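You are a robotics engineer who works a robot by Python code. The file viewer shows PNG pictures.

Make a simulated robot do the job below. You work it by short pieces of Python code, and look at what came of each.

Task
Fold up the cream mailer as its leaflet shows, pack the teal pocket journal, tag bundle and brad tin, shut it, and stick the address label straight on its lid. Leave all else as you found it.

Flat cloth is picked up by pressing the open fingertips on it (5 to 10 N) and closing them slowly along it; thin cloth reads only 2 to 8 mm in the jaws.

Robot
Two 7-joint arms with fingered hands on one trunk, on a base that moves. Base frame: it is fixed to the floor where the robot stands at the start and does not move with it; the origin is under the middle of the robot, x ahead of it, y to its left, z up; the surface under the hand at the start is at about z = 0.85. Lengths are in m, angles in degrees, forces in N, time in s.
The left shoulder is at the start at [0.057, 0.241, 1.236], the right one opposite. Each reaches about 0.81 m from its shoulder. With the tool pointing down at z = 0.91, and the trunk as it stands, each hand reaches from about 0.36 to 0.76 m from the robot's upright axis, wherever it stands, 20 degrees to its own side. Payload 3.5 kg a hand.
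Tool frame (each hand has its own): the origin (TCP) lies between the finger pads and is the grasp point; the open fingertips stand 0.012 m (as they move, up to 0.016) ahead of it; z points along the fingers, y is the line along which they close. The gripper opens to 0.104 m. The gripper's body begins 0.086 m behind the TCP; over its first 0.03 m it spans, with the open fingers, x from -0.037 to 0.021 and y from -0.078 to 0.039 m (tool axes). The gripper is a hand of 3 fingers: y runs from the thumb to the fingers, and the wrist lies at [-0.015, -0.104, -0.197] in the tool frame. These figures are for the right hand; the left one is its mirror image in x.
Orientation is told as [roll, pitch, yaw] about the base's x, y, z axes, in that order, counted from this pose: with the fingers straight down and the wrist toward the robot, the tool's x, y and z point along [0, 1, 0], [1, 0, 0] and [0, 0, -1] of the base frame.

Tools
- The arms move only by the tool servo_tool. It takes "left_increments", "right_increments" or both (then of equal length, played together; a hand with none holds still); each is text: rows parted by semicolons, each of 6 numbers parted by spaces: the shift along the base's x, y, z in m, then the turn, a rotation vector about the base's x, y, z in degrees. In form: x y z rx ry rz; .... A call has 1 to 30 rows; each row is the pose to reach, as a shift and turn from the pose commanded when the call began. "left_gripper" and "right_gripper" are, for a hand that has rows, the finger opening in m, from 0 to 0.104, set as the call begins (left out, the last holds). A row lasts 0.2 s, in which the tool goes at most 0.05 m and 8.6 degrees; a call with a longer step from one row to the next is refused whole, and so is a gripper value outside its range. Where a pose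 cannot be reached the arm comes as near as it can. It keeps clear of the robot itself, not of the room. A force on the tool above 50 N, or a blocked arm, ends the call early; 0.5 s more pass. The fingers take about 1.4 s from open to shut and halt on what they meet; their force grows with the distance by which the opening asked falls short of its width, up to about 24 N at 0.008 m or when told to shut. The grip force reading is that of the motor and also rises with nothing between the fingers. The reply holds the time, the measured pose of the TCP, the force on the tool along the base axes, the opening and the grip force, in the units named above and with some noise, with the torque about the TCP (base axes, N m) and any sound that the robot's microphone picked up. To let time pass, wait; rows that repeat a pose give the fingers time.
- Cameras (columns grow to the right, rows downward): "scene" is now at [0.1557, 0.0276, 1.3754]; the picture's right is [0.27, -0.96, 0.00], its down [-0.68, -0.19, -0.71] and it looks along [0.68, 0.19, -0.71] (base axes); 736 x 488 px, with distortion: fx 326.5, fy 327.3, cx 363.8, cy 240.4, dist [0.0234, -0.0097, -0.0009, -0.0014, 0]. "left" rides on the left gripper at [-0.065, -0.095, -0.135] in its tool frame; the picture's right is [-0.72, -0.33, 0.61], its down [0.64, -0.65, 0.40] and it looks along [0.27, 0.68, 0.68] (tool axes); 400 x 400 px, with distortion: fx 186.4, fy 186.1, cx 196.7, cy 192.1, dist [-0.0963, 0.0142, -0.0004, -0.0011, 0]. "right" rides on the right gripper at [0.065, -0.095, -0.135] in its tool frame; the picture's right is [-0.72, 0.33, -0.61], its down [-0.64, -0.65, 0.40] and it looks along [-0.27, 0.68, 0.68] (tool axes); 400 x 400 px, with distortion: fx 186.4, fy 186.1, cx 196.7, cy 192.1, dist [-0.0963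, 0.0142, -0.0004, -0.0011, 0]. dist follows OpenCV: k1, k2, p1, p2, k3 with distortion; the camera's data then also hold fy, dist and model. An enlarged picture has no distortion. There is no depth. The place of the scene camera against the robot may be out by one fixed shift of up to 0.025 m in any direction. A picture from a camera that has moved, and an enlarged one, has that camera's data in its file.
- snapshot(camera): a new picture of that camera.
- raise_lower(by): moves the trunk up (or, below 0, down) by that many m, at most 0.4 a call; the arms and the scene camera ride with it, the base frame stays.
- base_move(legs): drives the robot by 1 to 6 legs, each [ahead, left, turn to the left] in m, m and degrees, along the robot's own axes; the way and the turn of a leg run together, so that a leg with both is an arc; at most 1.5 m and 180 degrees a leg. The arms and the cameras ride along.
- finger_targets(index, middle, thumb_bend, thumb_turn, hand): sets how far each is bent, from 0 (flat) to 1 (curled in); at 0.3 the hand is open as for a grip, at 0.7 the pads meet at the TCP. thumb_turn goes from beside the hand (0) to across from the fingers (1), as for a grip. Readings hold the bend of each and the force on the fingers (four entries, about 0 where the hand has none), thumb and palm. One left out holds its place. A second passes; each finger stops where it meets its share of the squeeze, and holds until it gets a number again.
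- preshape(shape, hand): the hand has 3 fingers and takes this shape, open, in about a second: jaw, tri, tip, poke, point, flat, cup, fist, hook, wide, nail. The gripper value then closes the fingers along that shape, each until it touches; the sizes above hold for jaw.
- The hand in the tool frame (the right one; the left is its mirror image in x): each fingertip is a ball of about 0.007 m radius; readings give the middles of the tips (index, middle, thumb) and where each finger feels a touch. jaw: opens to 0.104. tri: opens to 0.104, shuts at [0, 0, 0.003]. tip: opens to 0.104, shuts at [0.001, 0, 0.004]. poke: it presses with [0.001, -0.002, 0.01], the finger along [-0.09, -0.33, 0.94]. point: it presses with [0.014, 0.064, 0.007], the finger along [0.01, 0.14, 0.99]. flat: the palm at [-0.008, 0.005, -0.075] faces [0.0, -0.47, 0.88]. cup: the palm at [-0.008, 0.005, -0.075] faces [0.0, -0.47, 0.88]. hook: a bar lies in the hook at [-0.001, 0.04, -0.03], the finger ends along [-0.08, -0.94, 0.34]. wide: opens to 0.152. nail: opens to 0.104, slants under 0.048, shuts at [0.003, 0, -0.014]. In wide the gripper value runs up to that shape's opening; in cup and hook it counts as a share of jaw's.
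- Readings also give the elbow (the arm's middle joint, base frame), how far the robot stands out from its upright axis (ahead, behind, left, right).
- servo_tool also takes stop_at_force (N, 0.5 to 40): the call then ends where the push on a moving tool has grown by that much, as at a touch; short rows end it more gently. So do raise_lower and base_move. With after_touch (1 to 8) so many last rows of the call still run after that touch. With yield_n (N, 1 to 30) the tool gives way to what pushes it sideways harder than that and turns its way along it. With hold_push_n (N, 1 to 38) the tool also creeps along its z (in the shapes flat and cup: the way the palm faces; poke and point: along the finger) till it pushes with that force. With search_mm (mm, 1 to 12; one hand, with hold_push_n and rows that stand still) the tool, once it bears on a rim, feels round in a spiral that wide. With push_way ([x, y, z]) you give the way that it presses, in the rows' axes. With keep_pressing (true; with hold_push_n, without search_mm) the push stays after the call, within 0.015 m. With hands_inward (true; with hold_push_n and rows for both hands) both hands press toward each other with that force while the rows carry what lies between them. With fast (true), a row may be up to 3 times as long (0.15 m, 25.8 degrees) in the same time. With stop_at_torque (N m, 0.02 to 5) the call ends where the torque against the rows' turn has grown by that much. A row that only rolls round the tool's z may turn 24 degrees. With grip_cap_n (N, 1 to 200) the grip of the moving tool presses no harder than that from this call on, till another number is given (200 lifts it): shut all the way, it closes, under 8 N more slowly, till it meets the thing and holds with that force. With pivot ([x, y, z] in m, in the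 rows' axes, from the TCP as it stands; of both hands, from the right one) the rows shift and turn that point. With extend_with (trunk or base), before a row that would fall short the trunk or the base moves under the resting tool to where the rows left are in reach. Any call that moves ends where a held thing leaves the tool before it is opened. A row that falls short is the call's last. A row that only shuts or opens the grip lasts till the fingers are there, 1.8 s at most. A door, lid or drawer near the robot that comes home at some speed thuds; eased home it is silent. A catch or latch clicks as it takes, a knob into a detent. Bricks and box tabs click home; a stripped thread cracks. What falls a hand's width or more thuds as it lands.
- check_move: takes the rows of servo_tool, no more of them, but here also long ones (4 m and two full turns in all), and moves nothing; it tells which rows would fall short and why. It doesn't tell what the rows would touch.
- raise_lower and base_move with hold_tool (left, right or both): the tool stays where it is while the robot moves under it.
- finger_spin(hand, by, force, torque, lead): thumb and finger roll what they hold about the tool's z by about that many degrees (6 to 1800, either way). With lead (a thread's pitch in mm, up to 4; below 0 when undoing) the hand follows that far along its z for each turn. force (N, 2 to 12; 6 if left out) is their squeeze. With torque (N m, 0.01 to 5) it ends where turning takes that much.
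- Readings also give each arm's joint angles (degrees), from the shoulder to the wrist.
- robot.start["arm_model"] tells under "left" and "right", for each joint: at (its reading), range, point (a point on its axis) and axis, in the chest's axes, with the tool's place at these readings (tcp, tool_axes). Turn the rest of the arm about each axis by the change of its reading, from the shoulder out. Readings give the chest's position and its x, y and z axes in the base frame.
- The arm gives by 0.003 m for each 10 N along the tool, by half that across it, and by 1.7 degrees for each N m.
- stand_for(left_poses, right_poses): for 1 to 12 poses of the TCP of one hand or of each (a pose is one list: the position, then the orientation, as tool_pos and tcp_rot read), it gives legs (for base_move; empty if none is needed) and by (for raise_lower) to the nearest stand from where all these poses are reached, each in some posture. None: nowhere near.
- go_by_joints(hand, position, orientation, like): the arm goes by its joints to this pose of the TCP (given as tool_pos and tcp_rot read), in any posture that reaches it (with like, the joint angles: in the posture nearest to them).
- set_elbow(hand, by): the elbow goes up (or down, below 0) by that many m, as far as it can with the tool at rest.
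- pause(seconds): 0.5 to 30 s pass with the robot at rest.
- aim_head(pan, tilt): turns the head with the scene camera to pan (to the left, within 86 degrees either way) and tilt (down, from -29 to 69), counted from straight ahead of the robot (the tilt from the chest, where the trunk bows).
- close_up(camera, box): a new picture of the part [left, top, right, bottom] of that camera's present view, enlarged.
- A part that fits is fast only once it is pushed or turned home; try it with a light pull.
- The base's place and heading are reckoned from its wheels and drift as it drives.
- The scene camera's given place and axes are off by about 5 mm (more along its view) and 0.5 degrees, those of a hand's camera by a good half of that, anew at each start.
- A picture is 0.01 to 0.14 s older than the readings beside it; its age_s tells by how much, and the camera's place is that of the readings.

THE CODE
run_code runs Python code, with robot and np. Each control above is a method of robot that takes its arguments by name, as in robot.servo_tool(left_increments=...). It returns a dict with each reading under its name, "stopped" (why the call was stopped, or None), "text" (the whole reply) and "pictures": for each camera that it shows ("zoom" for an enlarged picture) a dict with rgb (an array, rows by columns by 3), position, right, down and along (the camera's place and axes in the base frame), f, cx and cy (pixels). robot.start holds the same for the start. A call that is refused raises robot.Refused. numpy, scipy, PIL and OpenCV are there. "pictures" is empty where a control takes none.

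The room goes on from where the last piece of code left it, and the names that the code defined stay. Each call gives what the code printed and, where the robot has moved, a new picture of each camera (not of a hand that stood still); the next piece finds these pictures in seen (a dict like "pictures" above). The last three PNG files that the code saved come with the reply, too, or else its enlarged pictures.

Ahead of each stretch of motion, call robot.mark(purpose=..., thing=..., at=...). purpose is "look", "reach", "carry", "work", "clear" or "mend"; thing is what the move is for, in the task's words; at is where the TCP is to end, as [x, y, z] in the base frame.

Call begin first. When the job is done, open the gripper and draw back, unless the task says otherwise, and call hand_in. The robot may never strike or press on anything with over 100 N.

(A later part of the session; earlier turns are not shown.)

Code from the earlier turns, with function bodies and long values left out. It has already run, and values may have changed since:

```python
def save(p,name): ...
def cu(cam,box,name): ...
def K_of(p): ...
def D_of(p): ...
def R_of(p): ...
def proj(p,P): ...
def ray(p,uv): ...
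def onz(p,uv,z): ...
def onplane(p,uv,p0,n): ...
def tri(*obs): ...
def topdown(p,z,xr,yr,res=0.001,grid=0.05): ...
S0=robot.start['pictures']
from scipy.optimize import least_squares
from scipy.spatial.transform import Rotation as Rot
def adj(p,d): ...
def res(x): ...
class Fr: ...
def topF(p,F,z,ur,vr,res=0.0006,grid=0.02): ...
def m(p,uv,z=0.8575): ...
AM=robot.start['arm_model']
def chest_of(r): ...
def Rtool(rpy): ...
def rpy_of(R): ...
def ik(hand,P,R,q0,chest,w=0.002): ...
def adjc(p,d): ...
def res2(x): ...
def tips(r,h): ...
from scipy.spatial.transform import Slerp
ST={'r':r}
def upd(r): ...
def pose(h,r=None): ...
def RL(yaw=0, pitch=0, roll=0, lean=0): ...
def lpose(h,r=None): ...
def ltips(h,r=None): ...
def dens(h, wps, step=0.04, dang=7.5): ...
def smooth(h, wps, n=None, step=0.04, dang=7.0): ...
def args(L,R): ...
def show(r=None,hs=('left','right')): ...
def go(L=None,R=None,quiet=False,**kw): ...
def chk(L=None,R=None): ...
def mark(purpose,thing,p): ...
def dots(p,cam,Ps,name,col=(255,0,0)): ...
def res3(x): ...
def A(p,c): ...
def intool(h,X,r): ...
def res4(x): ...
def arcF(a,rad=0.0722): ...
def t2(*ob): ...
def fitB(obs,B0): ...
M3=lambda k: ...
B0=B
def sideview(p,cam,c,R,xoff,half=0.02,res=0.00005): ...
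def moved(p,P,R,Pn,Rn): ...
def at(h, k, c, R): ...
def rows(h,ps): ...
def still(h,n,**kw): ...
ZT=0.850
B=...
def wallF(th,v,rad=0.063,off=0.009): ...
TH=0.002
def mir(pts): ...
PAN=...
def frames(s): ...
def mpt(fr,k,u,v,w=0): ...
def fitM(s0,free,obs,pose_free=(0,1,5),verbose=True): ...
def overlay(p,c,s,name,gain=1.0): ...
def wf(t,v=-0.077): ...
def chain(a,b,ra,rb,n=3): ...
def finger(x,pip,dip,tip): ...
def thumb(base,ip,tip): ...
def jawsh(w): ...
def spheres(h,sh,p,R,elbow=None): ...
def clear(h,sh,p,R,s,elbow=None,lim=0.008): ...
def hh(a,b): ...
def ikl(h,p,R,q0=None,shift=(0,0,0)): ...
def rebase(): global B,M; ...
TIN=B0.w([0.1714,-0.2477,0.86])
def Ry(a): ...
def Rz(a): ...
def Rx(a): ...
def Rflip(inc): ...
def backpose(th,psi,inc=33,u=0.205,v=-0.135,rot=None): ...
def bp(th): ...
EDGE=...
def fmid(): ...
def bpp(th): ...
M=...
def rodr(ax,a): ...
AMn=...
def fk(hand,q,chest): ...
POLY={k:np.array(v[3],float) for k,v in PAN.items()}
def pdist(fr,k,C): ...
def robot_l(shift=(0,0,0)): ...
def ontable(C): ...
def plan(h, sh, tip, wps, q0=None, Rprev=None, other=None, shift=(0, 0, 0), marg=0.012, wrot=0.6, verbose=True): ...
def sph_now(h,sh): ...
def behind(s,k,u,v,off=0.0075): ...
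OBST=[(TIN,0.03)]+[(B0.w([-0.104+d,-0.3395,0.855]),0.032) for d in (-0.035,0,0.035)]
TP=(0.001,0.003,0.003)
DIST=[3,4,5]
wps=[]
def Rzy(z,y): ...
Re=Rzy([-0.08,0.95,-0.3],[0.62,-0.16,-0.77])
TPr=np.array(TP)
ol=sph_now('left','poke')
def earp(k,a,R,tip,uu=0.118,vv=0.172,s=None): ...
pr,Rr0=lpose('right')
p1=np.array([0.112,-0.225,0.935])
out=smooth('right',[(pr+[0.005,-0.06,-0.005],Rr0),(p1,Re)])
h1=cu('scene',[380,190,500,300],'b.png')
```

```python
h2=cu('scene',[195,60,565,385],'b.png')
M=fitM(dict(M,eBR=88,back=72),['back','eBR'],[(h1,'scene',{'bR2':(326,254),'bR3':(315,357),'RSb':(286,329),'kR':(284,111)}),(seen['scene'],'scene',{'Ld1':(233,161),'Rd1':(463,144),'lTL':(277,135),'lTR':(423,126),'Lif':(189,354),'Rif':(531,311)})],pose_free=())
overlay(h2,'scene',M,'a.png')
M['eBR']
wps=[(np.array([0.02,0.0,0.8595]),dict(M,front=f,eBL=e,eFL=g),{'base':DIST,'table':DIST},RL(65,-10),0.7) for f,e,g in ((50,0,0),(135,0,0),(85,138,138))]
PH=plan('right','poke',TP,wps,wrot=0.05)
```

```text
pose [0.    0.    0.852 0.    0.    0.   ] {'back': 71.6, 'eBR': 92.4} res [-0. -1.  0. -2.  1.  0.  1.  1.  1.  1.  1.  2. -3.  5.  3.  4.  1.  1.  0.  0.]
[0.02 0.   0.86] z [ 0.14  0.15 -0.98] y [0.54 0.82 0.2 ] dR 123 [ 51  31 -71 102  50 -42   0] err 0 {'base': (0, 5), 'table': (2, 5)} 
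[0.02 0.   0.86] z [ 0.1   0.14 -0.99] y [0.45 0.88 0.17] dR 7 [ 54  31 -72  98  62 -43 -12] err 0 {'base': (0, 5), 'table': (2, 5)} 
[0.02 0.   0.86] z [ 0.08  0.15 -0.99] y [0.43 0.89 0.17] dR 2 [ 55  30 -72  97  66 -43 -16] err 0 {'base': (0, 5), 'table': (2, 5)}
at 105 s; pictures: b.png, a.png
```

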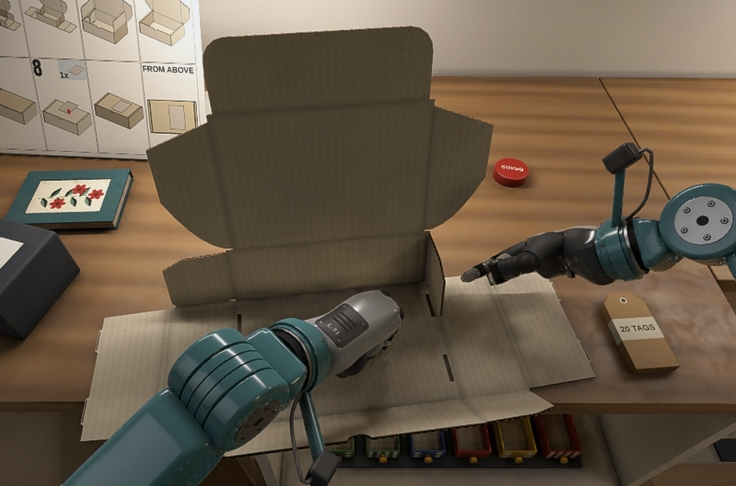

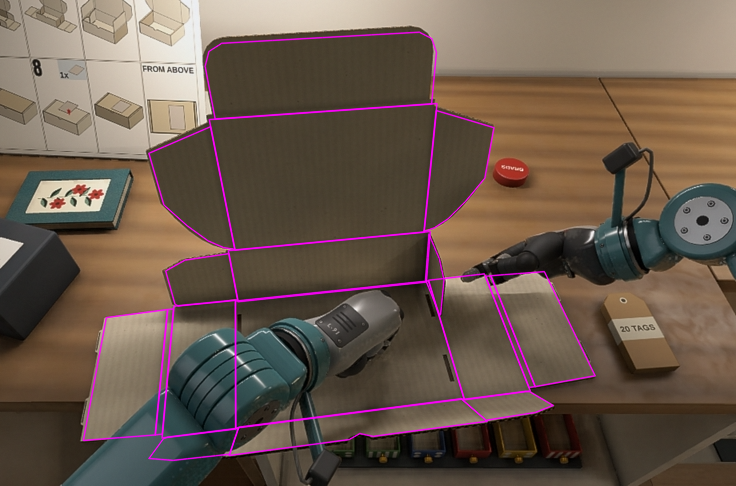

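```python
pc0={k:S0['scene'][k] for k in ('position','right','down','along')}; pc0.update(f=1141.1,cx=968.2,cy=140.1); pc0=A(pc0,'scene')
def height(p,top,bot):
    b=onz(p,bot,ZT); o,d=ray(p,top); t=((b-o)[:2]@d[:2])/(d[:2]@d[:2]); return b,o+t*d
for tp,bt in [((381,353),(430,435)),((484,181),(519,268)),((574,163),(579,175))]: b,t=height(pc0,tp,bt); print(B.l(b),B.l(t))
for uv in [(272,157),(484,181),(381,353),(142,318)]: print('disp',B.l(onz(pc0,uv,0.93)))
for uv in [(350,70),(578,44),(573,157)]: print('journal',B.l(onz(pc0,uv,0.868)))
cu('scene',[40,160,240,300],'a.png')
```

```text
[0.0535 0.3634 0.85  ] [0.0537 0.3629 0.9211]
[0.1522 0.3203 0.85  ] [0.1524 0.3195 0.922 ]
[0.2176 0.2849 0.85  ] [0.2175 0.2854 0.8609]
disp [0.1904 0.4239 0.93  ]
disp [0.1441 0.3171 0.93  ]
disp [0.0465 0.3594 0.93  ]
disp [0.0952 0.4662 0.93  ]
journal [0.3328 0.4205 0.868 ]
journal [0.3219 0.2778 0.868 ]
journal [0.2154 0.2845 0.868 ]
at 105 s; pictures: a.png
```

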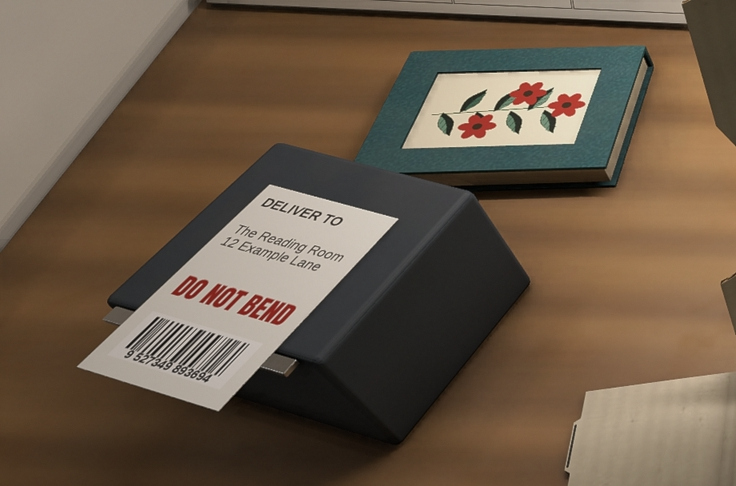

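```python
d0=np.array([0.054,0.363,0.905]); da=np.array([0.098,-0.043,0]); db=np.array([0.046,0.109,0])
OBST+= [(B.w(d0+da*a+db*b),0.02) for a in np.linspace(0.12,0.88,4) for b in np.linspace(0.12,0.88,4)]+[(B.w(d0+da*-0.2+db*b+[0,0,0.017]),0.018) for b in (0.3,0.5,0.7)]
M['lid']=3.5
Rh=RL(65,-12); ph=np.array([0.02,0.0,0.8595])-Rh@TPr
qh,e,ea,elh=ikl('right',ph,Rh,np.array([54,31,-72,98,62,-43,-12.])); orr=spheres('right','poke',ph,Rh,elh)
wps=[(behind(dict(M,eBL=a),'eBL',0.118,0.172),dict(M,eBL=max(a,0)),{'eBL':DIST}) for a in (-15,20,60,100,138)]
print('back ear'); PE=plan('left','poke',TP,wps,other=orr,wrot=1.0)
M2=dict(M,eBL=90)
print('front wall'); wps=[(behind(dict(M2,front=a),'front',-0.138,0.045),dict(M2,front=max(a,50)),{'front':DIST}) for a in (42,60,85,110,135)]
PF=plan('left','poke',TP,wps,other=orr,wrot=1.0,q0=ST['qplan'],Rprev=PE[-1][1])
M2=dict(M2,front=80)
print('front ear'); wps=[(behind(dict(M2,eFL=a),'eFL',-0.118,0.172),dict(M2,eFL=max(a,0)),{'eFL':DIST}) for a in (-15,20,60,100,138)]
PG=plan('left','poke',TP,wps,other=orr,wrot=1.0,q0=ST['qplan'],Rprev=PF[-1][1])
```

```text
back ear
[0.112 0.168 0.881] z [ 0.84 -0.05 -0.54] y [-0.01 -1.    0.07] dR 58 [ 20  47 -42 110  27 -21 -47] err 1 {'eBL': (-2, 3)} (112, (0, 2))
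[0.081 0.172 0.891] z [ 0.86 -0.08 -0.5 ] y [-0.05 -1.    0.06] dR 3 [ 13  50 -38 117  23 -20 -47] err 0 {'eBL': (-9, 4)} (117, (1, 2))
[0.051 0.152 0.902] z [ 0.85 -0.37 -0.38] y [-0.34 -0.93  0.15] dR 18 [ 28  61 -61 112  21   7 -42] err 0 {'eBL': (-7, 4)} (112, (2, 2))
[0.039 0.116 0.905] z [ 0.82 -0.38 -0.44] y [-0.36 -0.92  0.12] dR 4 [ 35  59 -68 116  22  -2 -41] err 0 {'eBL': (-3, 3)} (79, (3, 2))
[0.051 0.083 0.902] z [ 0.81 -0.37 -0.45] y [-0.36 -0.93  0.11] dR 1 [ 39  52 -69 113  23  -7 -41] err 0 {'eBL': (0, 5)} (45, (2, 1))
front wall
[-0.129  0.045  0.884] z [ 0.76 -0.47 -0.45] y [-0.46 -0.88  0.15] dR 7 [  7  49 -62 131  -8 -13 -35] err 0 {'table': (2, 24)} (131, (5, 16))
[-0.116  0.045  0.898] z [ 0.75 -0.51 -0.42] y [-0.48 -0.86  0.18] dR 3 [ 10  51 -62 131  -6 -10 -34] err 0 {'front': (0, 5)} (118, (5, 17))
[-0.093  0.045  0.909] z [ 0.75 -0.52 -0.4 ] y [-0.49 -0.85  0.2 ] dR 2 [ 15  52 -63 129  -3  -7 -32] err 0 {'front': (0, 5)} (97, (5, 17))
[-0.067  0.045  0.909] z [ 0.76 -0.53 -0.39] y [-0.49 -0.85  0.21] dR 1 [ 20  52 -64 125  -1  -4 -31] err 0 {'front': (-1, 5)} (76, (5, 17))
[-0.043  0.045  0.899] z [ 0.76 -0.52 -0.38] y [-0.48 -0.85  0.21] dR 0 [ 24  50 -66 120   0  -1 -30] err 0 {'front': (0, 5), 'table': (0, 24)} (54, (5, 2))
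front ear
[-0.108  0.168  0.886] z [ 0.72 -0.56 -0.41] y [-0.52 -0.83  0.21] dR 3 [  7  74 -60 124  17  22 -49] err 0 {'table': (-10, 24)} (184, (5, 2))
[-0.075  0.172  0.891] z [ 0.73 -0.55 -0.4 ] y [-0.51 -0.83  0.21] dR 1 [ 13  73 -62 121  14  22 -42] err 0 {'eFL': (0, 5), 'table': (-6, 24)} (168, (5, 2))
[-0.043  0.152  0.897] z [ 0.74 -0.54 -0.39] y [-0.5  -0.84  0.21] dR 1 [ 22  69 -65 119  12  19 -36] err 0 {'eFL': (0, 5), 'table': (-2, 24)} (135, (5, 2))
[-0.031  0.116  0.899] z [ 0.44 -0.74 -0.51] y [-0.66 -0.65  0.38] dR 22 [ 46  61 -79 104 -17  37  10] err 0 {'eFL': (1, 3)} (98, (5, 2))
[-0.044  0.083  0.897] z [-0.01 -0.76 -0.65] y [-0.58 -0.53  0.62] dR 29 [ 59  47 -88  87 -19  57  39] err 0 {'eFL': (0, 3)} (77, (5, 2))
at 105 s; pictures: none, as the robot has not moved
```

```python
wps=[(behind(dict(M,eBL=a),'eBL',0.120,0.176),dict(M,eBL=max(a,0)),{'eBL':[5]},RL(-90,-28),1.0) for a in (-12,20,60,100,138)]
print('back ear'); PE=plan('left','poke',TP,wps,other=orr,wrot=0.5,q0=[45,30,-45,70,80,-50,-60],Rprev=RL(-90,-28))
M2=dict(M,eBL=90)
print('front ear test'); 
print('front wall'); wps=[(behind(dict(M2,front=a),'front',-0.138,0.055),dict(M2,front=max(a,50)),{'front':DIST},RL(-60,-25),1.0) for a in (42,60,85,110,135)]
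PF=plan('left','poke',TP,wps,other=orr,wrot=0.5,q0=ST['qplan'],Rprev=PE[-1][1])
M2=dict(M2,front=80)
print('front ear'); wps=[(behind(dict(M2,eFL=a),'eFL',-0.122,0.174),dict(M2,eFL=max(a,0)),{'eFL':[4,5]},RL(-80,-20),1.0) for a in (-15,20,60,100,138)]
PG=plan('left','poke',TP,wps,other=orr,wrot=0.5,q0=ST['qplan'],Rprev=PF[-1][1])
print([np.round(rpy_of(R)) for p,R in PE+PF+PG])
```

```text
back ear
[0.111 0.173 0.883] z [-0.29 -0.48 -0.83] y [ 0.15 -0.88  0.46] dR 19 [ 56  26 -38  37 113 -87 -81] err 0 {} (164, (3, 2))
[0.081 0.175 0.894] z [-0.42 -0.52 -0.74] y [ 0.43 -0.84  0.34] dR 20 [ 46  34 -36  58 115 -79 -54] err 0 {'eBL': (0, 5)} (155, (5, 2))
[0.048 0.154 0.905] z [-0.3  -0.61 -0.73] y [ 0.44 -0.77  0.47] dR 9 [ 33  39 -31  78 118 -66 -54] err 0 {'eBL': (1, 5)} (125, (5, 2))
[0.036 0.116 0.909] z [ 0.16 -0.78 -0.6 ] y [ 0.21 -0.57  0.8 ] dR 33 [ 13  31 -17  90 123 -53 -89] err 0 {'eBL': (1, 5)} (85, (5, 2))
[0.049 0.08  0.904] z [ 0.21 -0.72 -0.66] y [-0.11 -0.69  0.72] dR 20 [ 22  27 -22  86 113 -59 -97] err 0 {'eBL': (0, 5)} (54, (5, 2))
front ear test
front wall
[-0.129  0.055  0.884] z [-0.05 -0.1  -0.99] y [ 0.01 -1.    0.09] dR 44 [ 24  33 -46 128  56 -73 -20] err 0 {'front': (-4, 3)} (97, (6, 24))
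[-0.116  0.055  0.898] z [-0.01 -0.29 -0.96] y [ 0.36 -0.89  0.27] dR 23 [  9  34 -35 134  45 -61  -7] err 0 {'front': (-7, 4)} (99, (7, 18))
[-0.093  0.055  0.909] z [ 0.15 -0.35 -0.92] y [ 0.36 -0.85  0.38] dR 10 [  5  34 -33 135  40 -53 -11] err 0 {'front': (-3, 3)} (88, (8, 18))
[-0.067  0.055  0.909] z [ 0.17 -0.39 -0.9 ] y [ 0.42 -0.8   0.43] dR 5 [  5  33 -31 132  41 -48 -10] err 0 {'front': (0, 5)} (69, (8, 18))
[-0.043  0.055  0.899] z [ 0.2  -0.38 -0.9 ] y [ 0.44 -0.79  0.43] dR 2 [  7  32 -31 127  40 -47 -11] err 0 {'front': (0, 5)} (53, (2, 18))
front ear
[-0.109  0.17   0.889] z [ 0.17 -0.36 -0.92] y [ 0.17 -0.91  0.39] dR 17 [-15  54 -11 133  80 -40 -52] err 0 {} (181, (8, 1))
[-0.075  0.173  0.895] z [ 0.42 -0.47 -0.78] y [-0.13 -0.88  0.46] dR 23 [-16  47  -6 125  99 -42 -94] err 0 {'eFL': (0, 5)} (169, (4, 2))
[-0.042  0.153  0.901] z [ 0.29 -0.7  -0.65] y [-0.09 -0.7   0.71] dR 19 [  -5   35   -6  107  117  -58 -103] err 0 {'eFL': (1, 5)} (136, (5, 2))
[-0.03   0.116  0.903] z [ 0.07 -0.75 -0.65] y [ 0.17 -0.64  0.75] dR 20 [  3  32 -13 101 115 -57 -82] err 0 {'eFL': (1, 5)} (97, (5, 2))
[-0.043  0.081  0.901] z [-0.11 -0.63 -0.77] y [ 0.31 -0.75  0.58] dR 16 [ 10  33 -22 107  98 -53 -53] err 0 {'eFL': (0, 5)} (72, (3, 1))
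[array([-21., -27., -80.]), array([-38., -20., -63.]), array([-34., -28., -60.]), array([ -7., -53., -70.]), array([ 18., -46., -99.]), array([ -3.,  -5., -89.]), array([ -6., -15., -68.]), array([ -0., -22., -67.]), array([ -2., -25., -63.]), array([ -1., -25., -61.]), array([  6., -23., -79.]), array([ 29., -28., -99.]), array([ 22., -45., -97.]), array([ -7., -49., -76.]), array([-20., -36., -68.])]
at 105 s; pictures: none, as the robot has not moved
```

```python
TPl=TPr*[-1,1,1]
def Re3(a): return Rtool(a)
def lerpR(Ra,Rb,t): return Slerp([0,1],Rot.from_matrix([Ra,Rb]))(float(np.clip(t,0,1))).as_matrix()
def ebl(a): return earp('eBL',a,lerpR(Re3([-20,-28,-82]),Re3([-5,-46,-82]),(a-10)/100),TPl,0.119,0.174)
def test(h,sh,seq,other=None,q=None,lim=0.005):
    q=np.array(ST['r'][h+'_joint angles']) if q is None else np.array(q,float)
    ob=(B.l(np.array([o[0] for o in OBST])),np.array([o[1] for o in OBST]))
    for (p,R),s in seq:
        q,e,ea,el=ikl(h,p,R,q); S=spheres(h,sh,p,R,el)
        print(np.round(p,3),np.round(q).astype(int),round(e*1000),clear(h,sh,p,R,s,el,lim),'hand',hh(S,other) if other is not None else '','obst',hh(S,ob))
    return q
q=test('left','poke',[(ebl(a),dict(M,eBL=max(a,0))) for a in (-14,0,20,60,100,138)],orr,[56,26,-38,37,113,-87,-81])
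M2=dict(M,eBL=90)
def fw(a): R=Re3([0,-32,-58]); return behind(dict(M,front=a),'front',-0.139,0.055)-R@TPl,R
q=test('left','poke',[(fw(a),dict(M2,front=max(a,50))) for a in (38,50,70,90,110,135)],orr,q)
M2['front']=80
def efl(a): return earp('eFL',a,lerpR(Re3([0,-35,-68]),Re3([-12,-42,-80]),(a-10)/100),TPl,0.12,0.173,M2)
q=test('left','poke',[(efl(a),dict(M2,eFL=max(a,0))) for a in (-14,0,20,60,100,138)],orr,q)
chk(L=[ebl(-14),ebl(138),fw(38),fw(135),efl(-14),efl(138)])
```

```text
[0.114 0.174 0.883] [ 57  25 -39  35 113 -88 -84] 0 {} hand (162, (3, 2)) obst (16, (22, 16))
[0.101 0.178 0.887] [ 52  29 -38  45 114 -86 -80] 0 {'eBL': (-2, 3)} hand (159, (3, 2)) obst (17, (22, 16))
[0.082 0.178 0.893] [ 45  33 -34  58 114 -82 -76] 0 {'eBL': (-3, 3)} hand (151, (3, 2)) obst (22, (22, 16))
[0.05  0.157 0.903] [ 30  33 -21  77 111 -76 -74] 0 {'eBL': (-2, 3)} hand (124, (4, 2)) obst (15, (23, 4))
[0.038 0.12  0.907] [ 21  26 -13  84 107 -71 -78] 0 {'eBL': (1, 5)} hand (86, (5, 2)) obst (10, (23, 4))
[0.05  0.086 0.903] [ 23  20 -14  81 104 -70 -80] 0 {'eBL': (0, 5)} hand (55, (5, 2)) obst (21, (23, 4))
[-0.133  0.059  0.882] [-26  12 -17 135  43 -43 -45] 0 {'front': (-1, 3)} hand (128, (2, 24)) obst (260, (23, 20))
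[-0.125  0.059  0.892] [-22  19 -21 136  38 -40 -33] 0 {'front': (-7, 4)} hand (124, (2, 24)) obst (256, (23, 20))
[-0.109  0.059  0.905] [-16  23 -23 137  36 -42 -25] 0 {'front': (-4, 3)} hand (109, (8, 18)) obst (246, (23, 20))
[-0.089  0.059  0.912] [-11  24 -23 136  36 -43 -21] 0 {'front': (-1, 4)} hand (92, (8, 18)) obst (233, (23, 20))
[-0.068  0.059  0.911] [ -6  26 -24 133  38 -42 -20] 0 {'front': (0, 5)} hand (75, (3, 18)) obst (218, (23, 20))
[-0.044  0.059  0.9  ] [ -2  27 -25 127  41 -40 -20] 0 {'front': (0, 5)} hand (56, (3, 1)) obst (197, (23, 20))
[-0.108  0.174  0.888] [-26  34   3 128  92 -46 -69] 0 {} hand (182, (3, 2)) obst (161, (23, 20))
[-0.095  0.177  0.891] [-23  31   4 126  91 -51 -68] 0 {'eFL': (-5, 3)} hand (177, (3, 2)) obst (149, (23, 20))
[-0.076  0.177  0.894] [-17  30   4 122  93 -55 -67] 0 {'eFL': (-5, 3)} hand (166, (3, 2)) obst (124, (23, 20))
[-0.043  0.157  0.899] [ -2  30  -2 110  99 -64 -68] 0 {'eFL': (-3, 3)} hand (135, (3, 2)) obst (67, (23, 20))
[-0.03   0.121  0.901] [  8  27 -10 100 103 -69 -69] 0 {'eFL': (1, 5)} hand (97, (4, 2)) obst (43, (23, 20))
[-0.042  0.086  0.899] [  9  25 -14 101 101 -67 -68] 0 {'eFL': (0, 5)} hand (75, (3, 1)) obst (65, (23, 4))
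every row is in reach
left fingertips at the last pose, as now bent (base frame): [[0.434, 0.081, 0.887], [0.431, 0.117, 0.921], [0.421, 0.105, 0.919]]
at 105 s; pictures: scene
```

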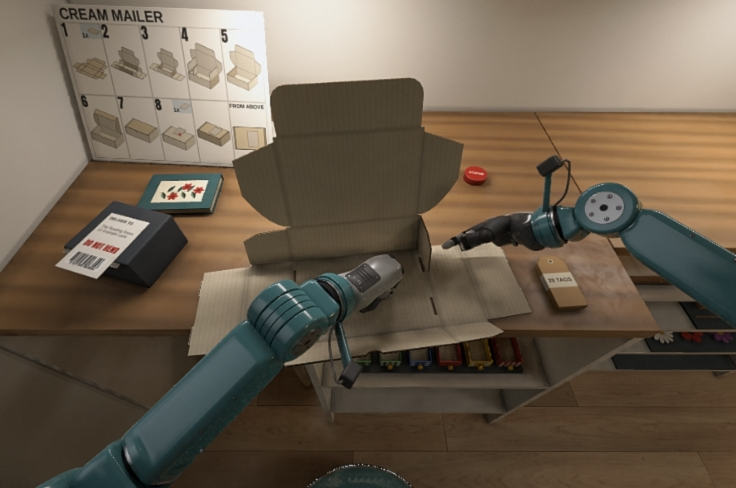

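```python
def ebl(a): return earp('eBL',a,lerpR(Re3([-20,-27,-82]),Re3([-5,-38,-82]),(a-10)/100),TPl,0.119,0.174)
def testpath(L=None,R=None,s=None,shl='poke',shr='poke',lim=0.006,every=2):
    s=s or M; n=max(len(L or []),len(R or [])); ql=np.array(ST['r']['left_joint angles']); qr=np.array(ST['r']['right_joint angles'])
    ob=(B.l(np.array([o[0] for o in OBST])),np.array([o[1] for o in OBST])); bad=0
    for i in sorted(set(list(range(0,n,every))+[n-1])):
        a=L[min(i,len(L)-1)] if L else lpose('left'); b=R[min(i,len(R)-1)] if R else lpose('right')
        ql,e1,_,el=ikl('left',*a,ql); qr,e2,_,er=ikl('right',*b,qr); Sl=spheres('left',shl,*a,el); Sr=spheres('right',shr,*b,er)
        o={}
        if L: o['L']=clear('left',shl,*a,s,el,lim); o['Lo']=hh(Sl,ob) if hh(Sl,ob)[0]<12 else None
        if R: o['R']=clear('right',shr,*b,s,er,lim); o['Ro']=hh(Sr,ob) if hh(Sr,ob)[0]<12 else None
        o['hh']=hh(Sl,Sr) if hh(Sl,Sr)[0]<20 else None; o['ik']=(round(e1*1000),round(e2*1000)) if max(e1,e2)>0.002 else None
        o={k:v for k,v in o.items() if v}
        if o: print(i,o); bad+=1
    print('rows',n,'flags',bad)
pl,Rl0=lpose('left'); pr,Rr0=lpose('right')
p0,R0l=ebl(-14)
Lp=smooth('left',[(pl+[0,0,0.035],Rl0),([0.0,0.12,0.935],lerpR(Rl0,R0l,0.6)),([0.05,0.225,0.925],R0l),(p0+[0,0.045,0.025],R0l),(p0+[0,0.03,0.01],R0l),(p0,R0l)],n=16)
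Rp=smooth('right',[(pr+[-0.012,-0.015,0.05],lerpR(Rr0,Rh,0.25)),([0.015,-0.10,0.975],lerpR(Rr0,Rh,0.65)),(ph+[0,-0.01,0.06],Rh),(ph+[0,0,0.004],Rh)],dang=8)
testpath(Lp,Rp); chk(Lp,Rp)
```

```text
18 {'R': {'base': (4, 5), 'table': (6, 5)}}
rows 19 flags 1
every row is in reach
left fingertips at the last pose, as now bent (base frame): [[0.522, 0.238, 0.872], [0.533, 0.269, 0.909], [0.52, 0.258, 0.909]]
right fingertips at the last pose, as now bent (base frame): [[0.541, 0.035, 0.863], [0.553, 0.022, 0.911], [0.538, 0.023, 0.905]]
at 105 s; pictures: scene
```

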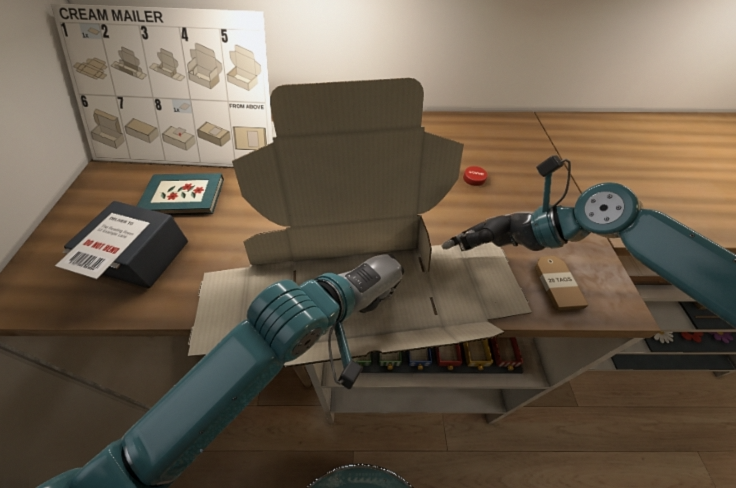

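```python
import re,ast
def cmdoff(h):
    t=robot.check_move(**{h+'_increments':'0 0 0 0 0 0'})['text']
    a=np.array(ast.literal_eval(re.search(r'\(base frame\): (\[\[.*?\]\])',t).group(1)))
    return (a-tips(ST['r'],h)).mean(0)
def rows(h,ps):
    P0,Rq=pose(h); F=np.array(ST['r'][h+'_wrist_force'])
    if np.linalg.norm(F)>2.5 and not ST.get('raw'): P0=P0+cmdoff(h)
    out=[]
    for p,R in ps:
        d=B.w(p)-P0; rv=Rot.from_matrix(B.R@R@Rq.T).as_rotvec(degrees=True)
        out.append(' '.join('%.5f'%x for x in d)+' '+' '.join('%.3f'%x for x in rv))
    return '; '.join(out)
print(cmdoff('left'),cmdoff('right'))
mark('reach','cream mailer',p0)
go(Lp,Rp); print(ltips('left')[0],ltips('right')[0])
r=still('right',6,hold_push_n=14,push_way=[0,0,-1],keep_pressing=True); print(ltips('right')[0])
```

```text
[-0.0033  0.0009 -0.0087] [ 0.002  -0.0001  0.0002]
t 109.9 stopped None []
  left [0.1141 0.1743 0.8819] rpy [-19.8 -25.7 -82.3] F [-0.4  0.3 -0.1] w 0.0 ff [0.0, 0.0, 0.1, 0.0, 0.0, 0.0] q [ 55.  24. -34.  38. 107. -88. -81.]
  right [ 0.0208 -0.0063  0.8658] rpy [ -0.4 -11.8  64.8] F [ 0.  -0.4  1.6] w 0.0 ff [0.1, 0.1, 0.0, 0.0, 0.1, 0.0] q [ 49.  30. -64.  97.  66. -46. -21.]
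[0.111  0.1724 0.8803] [ 0.0193 -0.0054  0.8628]
t 111.4 stopped None []
  right [ 0.0222 -0.0027  0.8627] rpy [ -0.4 -12.4  64.8] F [-2.  -0.6 13.3] w 0.0 ff [13.6, 0.0, 0.1, 0.0, 0.0, 0.1] q [ 48.  29. -64.  96.  66. -45. -23.]
[ 0.0205 -0.0018  0.86  ]
at 111 s; pictures: scene, right, left
```

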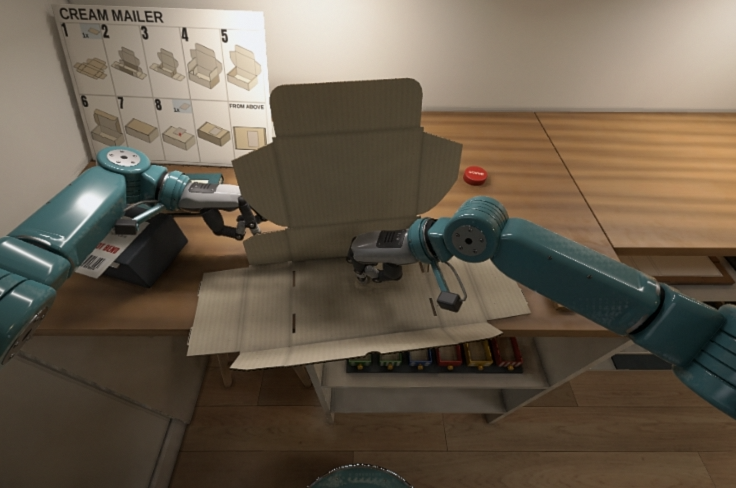

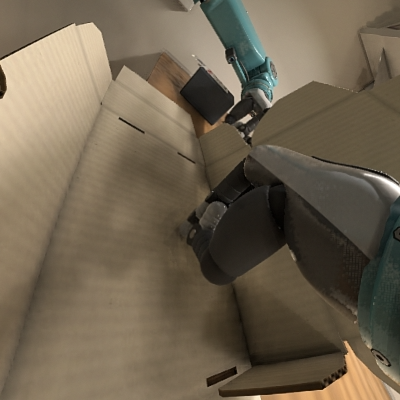

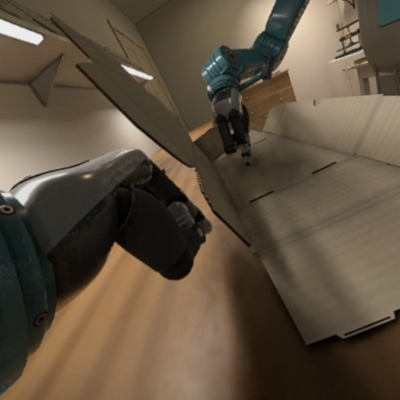

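```python
mark('work','cream mailer',ebl(136)[0])
r=go(L=[ebl(a) for a in (-3,12,28,45,62,80,97,113,126,134,137,137)])
h0=cu('scene',[200,180,400,320],'a.png')
M['eBL']=90
p0,R0l=fw(36); pe,Re_=ebl(105)
Lp=[ebl(125),ebl(105)]
sv=ST['r']
d=dens('left',[(pe,Re_)])
def smooth_from(start,wps,**kw):
    # same as smooth(), from a given pose
    global lpose
    old=lpose; lpose=lambda h,r=None: start
    try: return smooth('left',wps,**kw)
    finally: lpose=old
Lp+=smooth_from((pe,Re_),[(pe+[-0.015,0.03,0.012],Re_),([-0.06,0.13,0.945],lerpR(Re_,R0l,0.5)),([-0.145,0.075,0.935],R0l),(p0+[-0.018,0.005,0.008],R0l),(p0,R0l)],n=11)
testpath(Lp[2:],every=1); chk(L=Lp)
```

```text
t 114.1 stopped None []
  left [0.0502 0.0861 0.9035] rpy [ -4.8 -38.1 -82.1] F [-0.5  1.3  1.2] w 0.0 ff [1.6, 0.0, 0.0, 0.1, 0.0, 0.1] q [ 28.  30. -28.  86. 106. -60. -73.]
0 {'L': {'eBL': (5, 4)}}
9 {'L': {'front': (3, 3)}}
10 {'L': {'front': (0, 9)}}
rows 11 flags 3
every row is in reach
left fingertips at the last pose, as now bent (base frame): [[0.379, 0.007, 0.877], [0.358, 0.031, 0.917], [0.354, 0.016, 0.912]]
at 114 s; pictures: scene, left, a.png
```

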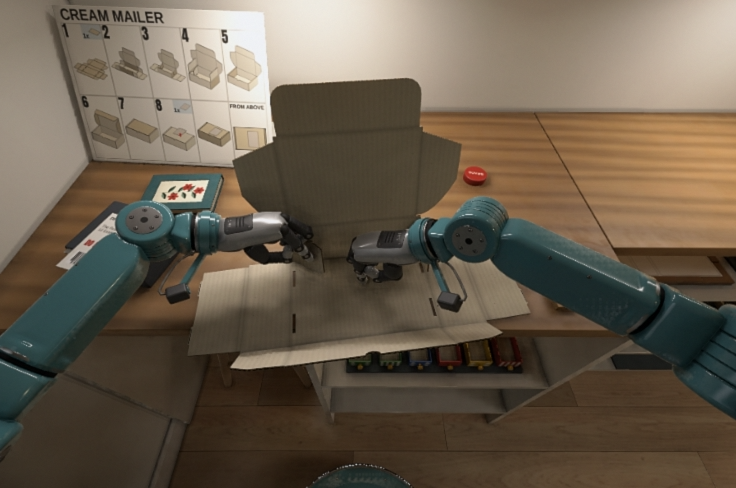

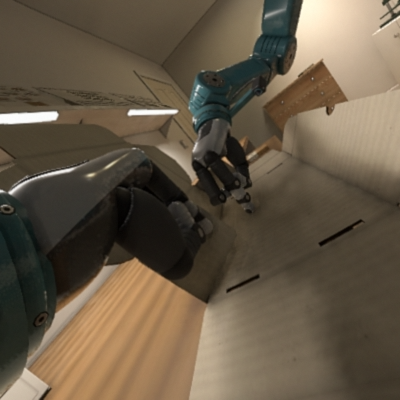

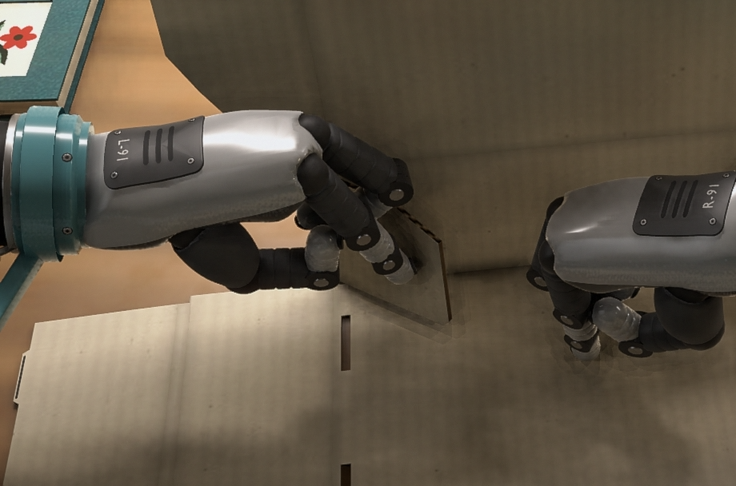

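```python
mark('reach','cream mailer',p0)
go(L=Lp)
mark('work','cream mailer',fw(138)[0])
r=go(L=[fw(a) for a in (44,53,62,72,82,92,102,112,121,129,135,138,138)]); show(); print(ltips('left')[0],ltips('right')[0])
h0=cu('scene',[170,200,560,400],'a.png')
```

```text
t 117.1 stopped None []
  left [-0.1346  0.0601  0.8829] rpy [  0.1 -32.4 -58.3] F [-3.9 -0.6  3.2] w 0.0 ff [0.0, 5.4, 0.1, 0.0, 0.0, 0.1] q [-20.  28. -28. 135.  30. -31. -22.]
t 120.1 stopped None []
  left [-0.0439  0.0589  0.9003] rpy [ -0.1 -31.9 -57.7] F [-4.3 -1.3  3.3] w 0.0 ff [5.4, 0.0, 0.0, 0.1, 0.0, 0.0] q [ -2.  26. -25. 127.  41. -40. -20.]
t 120.1 stopped None []
  left [-0.0439  0.0589  0.9003] rpy [ -0.1 -31.9 -57.7] F [-4.3 -1.3  3.3] w 0.0 ff [5.4, 0.0, 0.0, 0.1, 0.0, 0.0] q [ -2.  26. -25. 127.  41. -40. -20.]
  right [ 0.0226 -0.0033  0.8628] rpy [ -0.6 -12.6  64.8] F [ 1.3  0.5 12.3] w 0.0 ff [12.6, 0.0, 0.0, 0.0, 0.0, 0.0] q [ 48.  29. -64.  96.  66. -45. -23.]
[-0.0436  0.0539  0.8985] [0.0226 0.0006 0.8609]
at 120 s; pictures: scene, left, a.png
```

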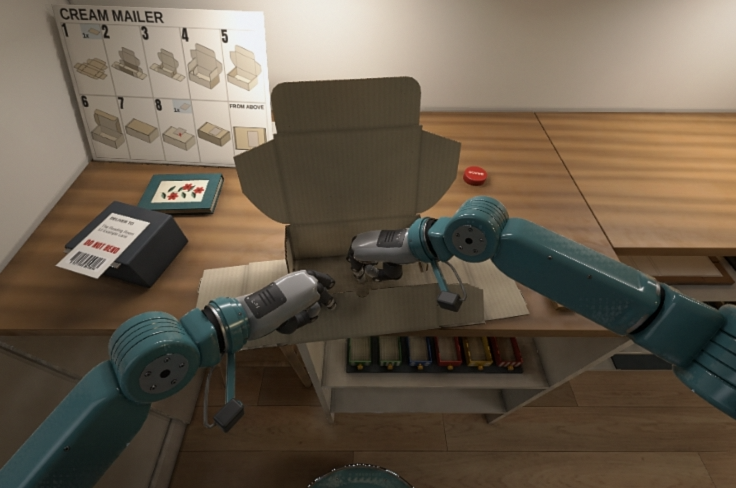

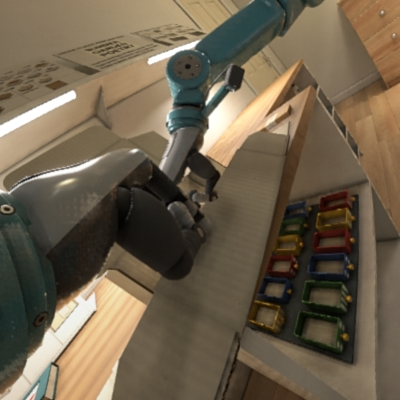

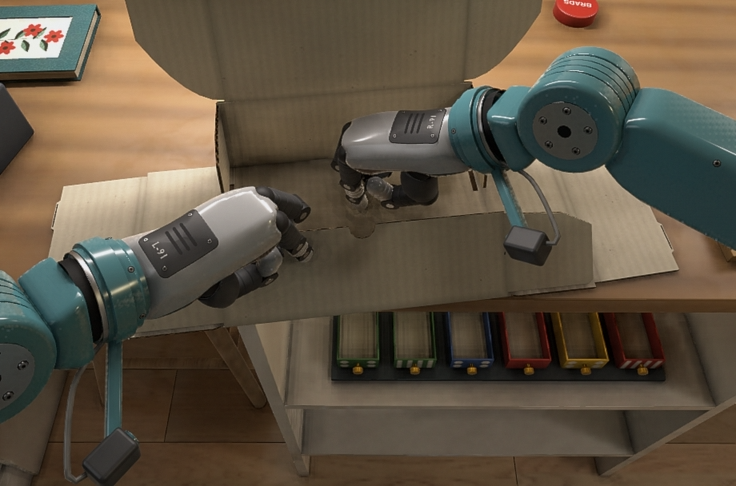

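```python
Mo=fitM(dict(M,front=135),['front'],[(h0,'scene',{'Lib':(63,185),'Rif':(678,270),'nL':(351,223),'nR':(376,222),'eR1':(553,212),'eR2':(591,223),'Lsb':(148,172)})])
pe,Re_=fw(100)
p0,R0l=efl(-25)
Lp=[fw(130),fw(116),fw(100)]+smooth_from((pe,Re_),[(pe+[-0.035,0.01,-0.008],Re_),(p0+[-0.008,-0.04,0.006],lerpR(Re_,R0l,0.7)),(p0,R0l)],n=6)
mark('reach','cream mailer',p0)
testpath(Lp[4:],s=dict(M,front=80),every=1)
go(L=Lp)
h0=cu('scene',[170,200,560,400],'a.png'); h1=cu('right',[0,0,260,260],'b.png')
```

```text
pose [ 0.0013  0.0033  0.852   0.      0.     -1.1066] {'front': 145.5} res [ 2. -0.  0. -1. -2.  2. -1.  1.  2. -0. -7.  0.  2.  0.]
rows 5 flags 0
t 122.6 stopped None []
  left [-0.1185  0.1684  0.888 ] rpy [  0.3 -34.8 -68.1] F [-0.1  0.1  0.4] w 0.0 ff [0.0, 0.0, 0.0, 0.0, 0.0, 0.0] q [ 22.  77. -72. 129.  55.  12. -15.]
at 123 s; pictures: scene, left, a.png, b.png
```

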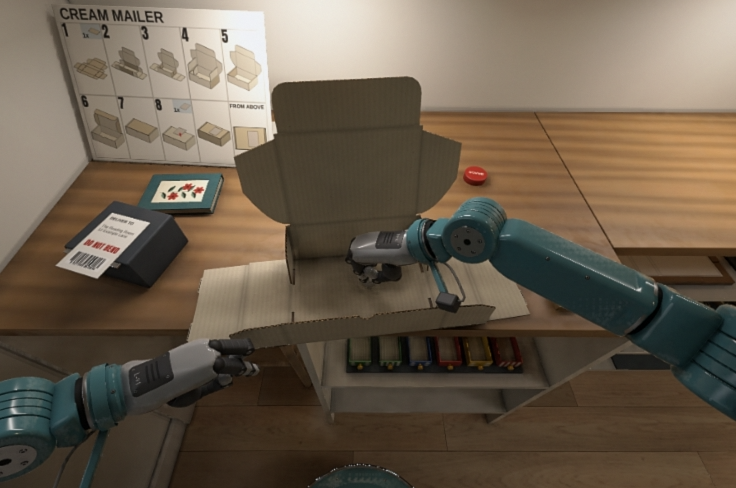

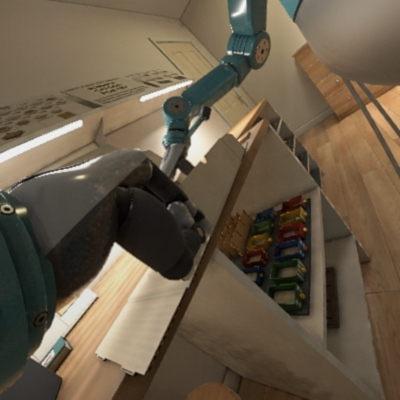

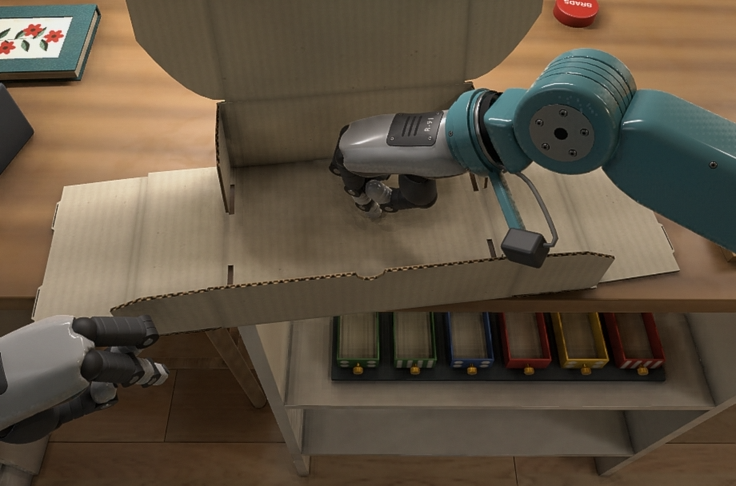

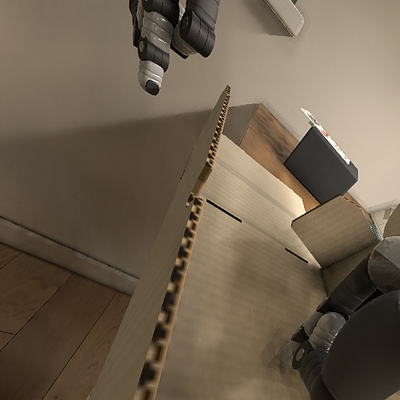

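```python
M=fitM(dict(M,front=88,pose=Mo['pose']),['front','eBL','eFL','eFR'],[(h0,'scene',{'Lib':(63,185),'Rif':(679,270),'nL':(356,272),'nR':(384,269),'eR1':(586,251),'eR2':(614,256),'eL2':(111,308),'Lsb':(148,172),'bL3':(227,212),'bL2':(218,163)}),(h1,'right',{'LSf':(224,210),'LSb':(297,255.5),'eL2':(229,88),'nR':(201,198),'bL3':(291,222)})])
rebase(); overlay(h0,'scene',M,'a.png'); print(B.l(np.array(EDGE)))
M2=dict(M); show()
q=test('left','poke',[(efl(a),dict(M2,eFL=max(a,0))) for a in (-14,0,20,60,100,138)],sph_now('right','poke'))
```

```text
pose [ 0.0013  0.0051  0.852   0.      0.     -1.2412] {'front': 91.0, 'eBL': 92.5, 'eFL': -0.3, 'eFR': 0.3} res [ 1. -0. -2. -0. -2.  0. -0.  0. -2.  1. -5.  0.  1.  0.  0. -0. -0.  0.  0.  5. -1.  4. -2.  2. -6. 12. -0. 12. -1.  3.]
[[-0.095  -0.2431  0.85  ]
 [-0.1034 -0.3198  0.85  ]
 [-0.0084  0.5539  0.85  ]
 [-0.0244  0.4104  0.85  ]
 [-0.0365  0.3038  0.85  ]
 [-0.1141 -0.3727  0.85  ]
 [-0.1244 -0.4681  0.85  ]]
t 122.6 stopped None []
  left [-0.1232  0.1607  0.888 ] rpy [  0.3 -34.8 -66.9] F [-0.1  0.   0.4] w 0.0 ff [0.0, 0.0, 0.0, 0.0, 0.0, 0.0] q [ 22.  77. -72. 129.  55.  12. -15.]
  right [ 0.0196 -0.0058  0.8606] rpy [ -0.3 -12.2  66. ] F [-0.7  3.  14.6] w 0.0 ff [14.0, 0.0, 0.0, 0.0, 0.1, 0.0] q [ 48.  29. -64.  96.  66. -45. -22.]
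[-0.101  0.174  0.893] [ 33  78 -80 125  35  14   9] 0 {} hand (179, (3, 2)) obst (145, (23, 20))
[-0.087  0.177  0.893] [ 35  78 -79 123  28  14  18] 0 {'eFL': (-1, 3)} hand (175, (3, 2)) obst (133, (23, 20))
[-0.068  0.177  0.892] [ 41  75 -82 118  15  17  34] 0 {'eFL': (-1, 3)} hand (164, (3, 2)) obst (106, (23, 20))
[-0.034  0.157  0.892] [ 50  67 -85 105  -4  29  58] 0 {'eFL': (-1, 3)} hand (133, (3, 2)) obst (47, (23, 20))
[-0.021  0.121  0.891] [ 52  57 -83  94 -12  39  69] 0 {'eFL': (1, 5)} hand (95, (3, 2)) obst (26, (23, 20))
[-0.034  0.086  0.891] [ 49  53 -80  96 -17  37  73] 0 {'eFL': (0, 5)} hand (71, (3, 2)) obst (47, (23, 4))
at 123 s; pictures: a.png
```

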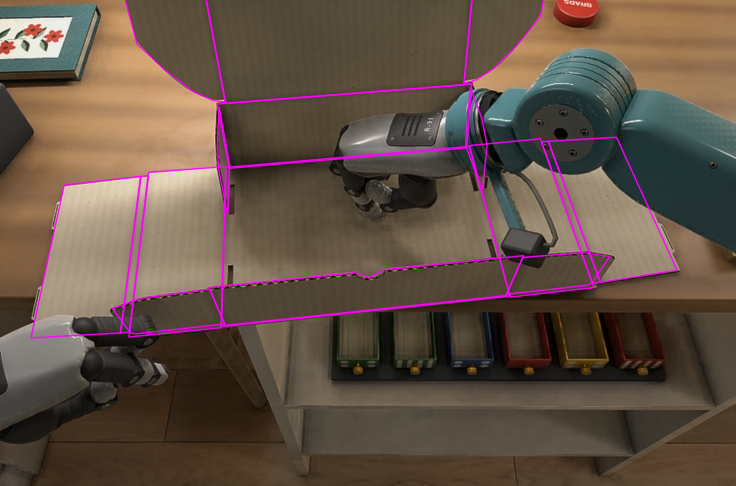

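```python
def efl(a): return earp('eFL',a,lerpR(Re3([0,-35,-68]),Re3([-10,-38,-80]),(a-10)/100),TPl,0.113,0.173,M2)
mark('work','cream mailer',efl(135)[0])
r=go(L=[efl(a) for a in (-18,-5,10,27,44,61,79,96,112,125,132,135,135)])
h0=cu('scene',[200,220,400,360],'a.png')
r=go(L=[efl(a) for a in (125,108,88,68,58)])
h1=cu('scene',[170,200,560,400],'b.png')
```

```text
t 125.7 stopped None []
  left [-0.0331  0.0888  0.8853] rpy [-10.2 -38.  -80.1] F [1.  0.2 0.2] w 0.0 ff [1.1, 0.1, 0.0, 0.0, 0.1, 0.0] q [  71.   52. -109.   98.   10.   31.   53.]
t 128.0 stopped None []
  left [-0.0334  0.1572  0.8826] rpy [ -5.1 -36.3 -73.9] F [ 0.4 -0.3  0.9] w 0.0 ff [0.0, 0.0, 0.0, 0.1, 0.0, 0.0] q [  65.   66. -104.  106.   12.   27.   44.]
at 128 s; pictures: scene, left, a.png, b.png
```

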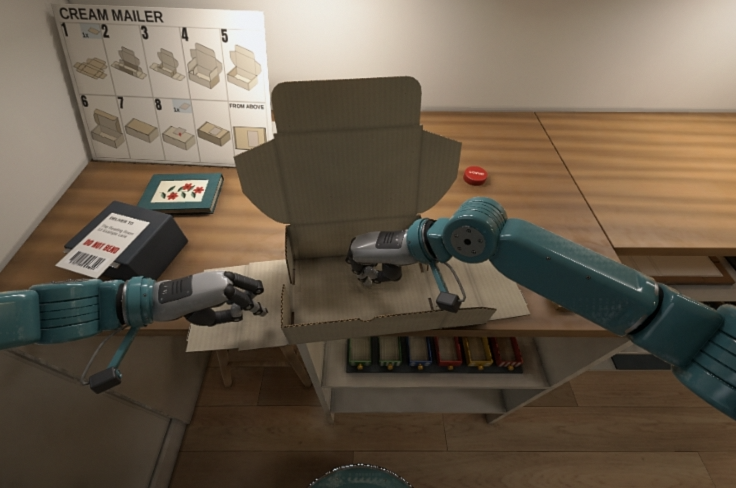

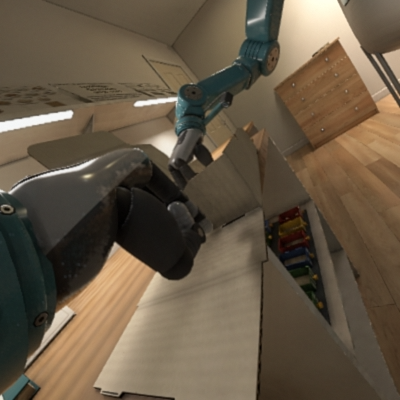

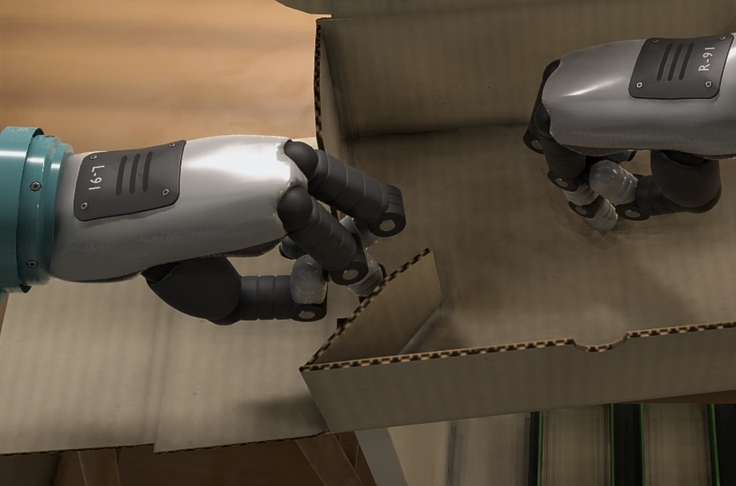

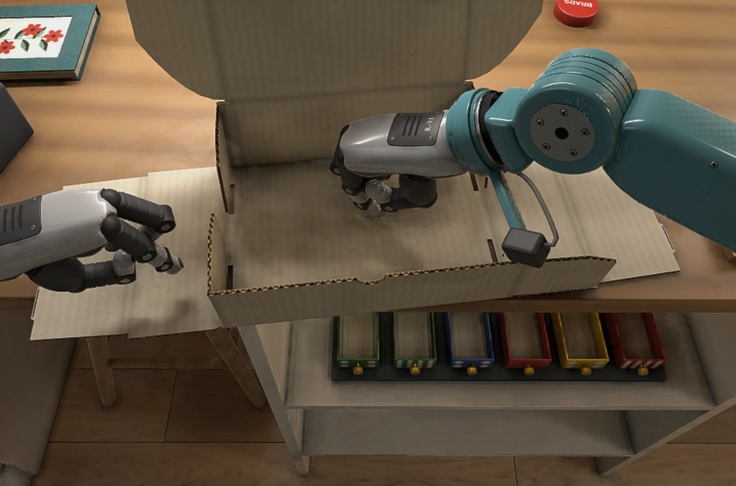

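```python
M=fitM(dict(M,eFL=88),['front','eFL'],[(h1,'scene',{'Lib':(63,185),'Lif':(30,339),'Rif':(679,270),'nL':(357,278),'nR':(386,275),'eR1':(588,255),'eR2':(616,260),'eL2':(213,214),'fL':(208,293),'Lsb':(148,172),'Lsf':(128,337),'bL3':(227,212)})])
rebase()
sc=A(seen['scene'],'scene')
print('elbow',B0.l(ST['r']['left_elbow']),ST['r']['stands out'],'wall',[B0.l(onz(sc,uv,ZT)) for uv in [(0,272),(88,163)]])
cu('scene',[0,330,260,488],'a.png'); cu('right',[0,0,260,260],'b.png')
```

```text
pose [-0.0005 -0.0008  0.852   0.      0.      0.0707] {'front': 87.7, 'eFL': 87.5} res [ 1.  0.  1. -1. -1. -0. -1. -0. -0. -0. -1.  2. -4. -0.  0.  2.  1.  0.  1.  0.  1.  0.  0.  1.]
elbow [-0.376   0.5062  1.1523] [0.486, 0.24, 0.574, 0.438] wall [array([-0.0856,  0.6326,  0.85  ]), array([0.2093, 0.6303, 0.85  ])]
at 128 s; pictures: a.png, b.png
```

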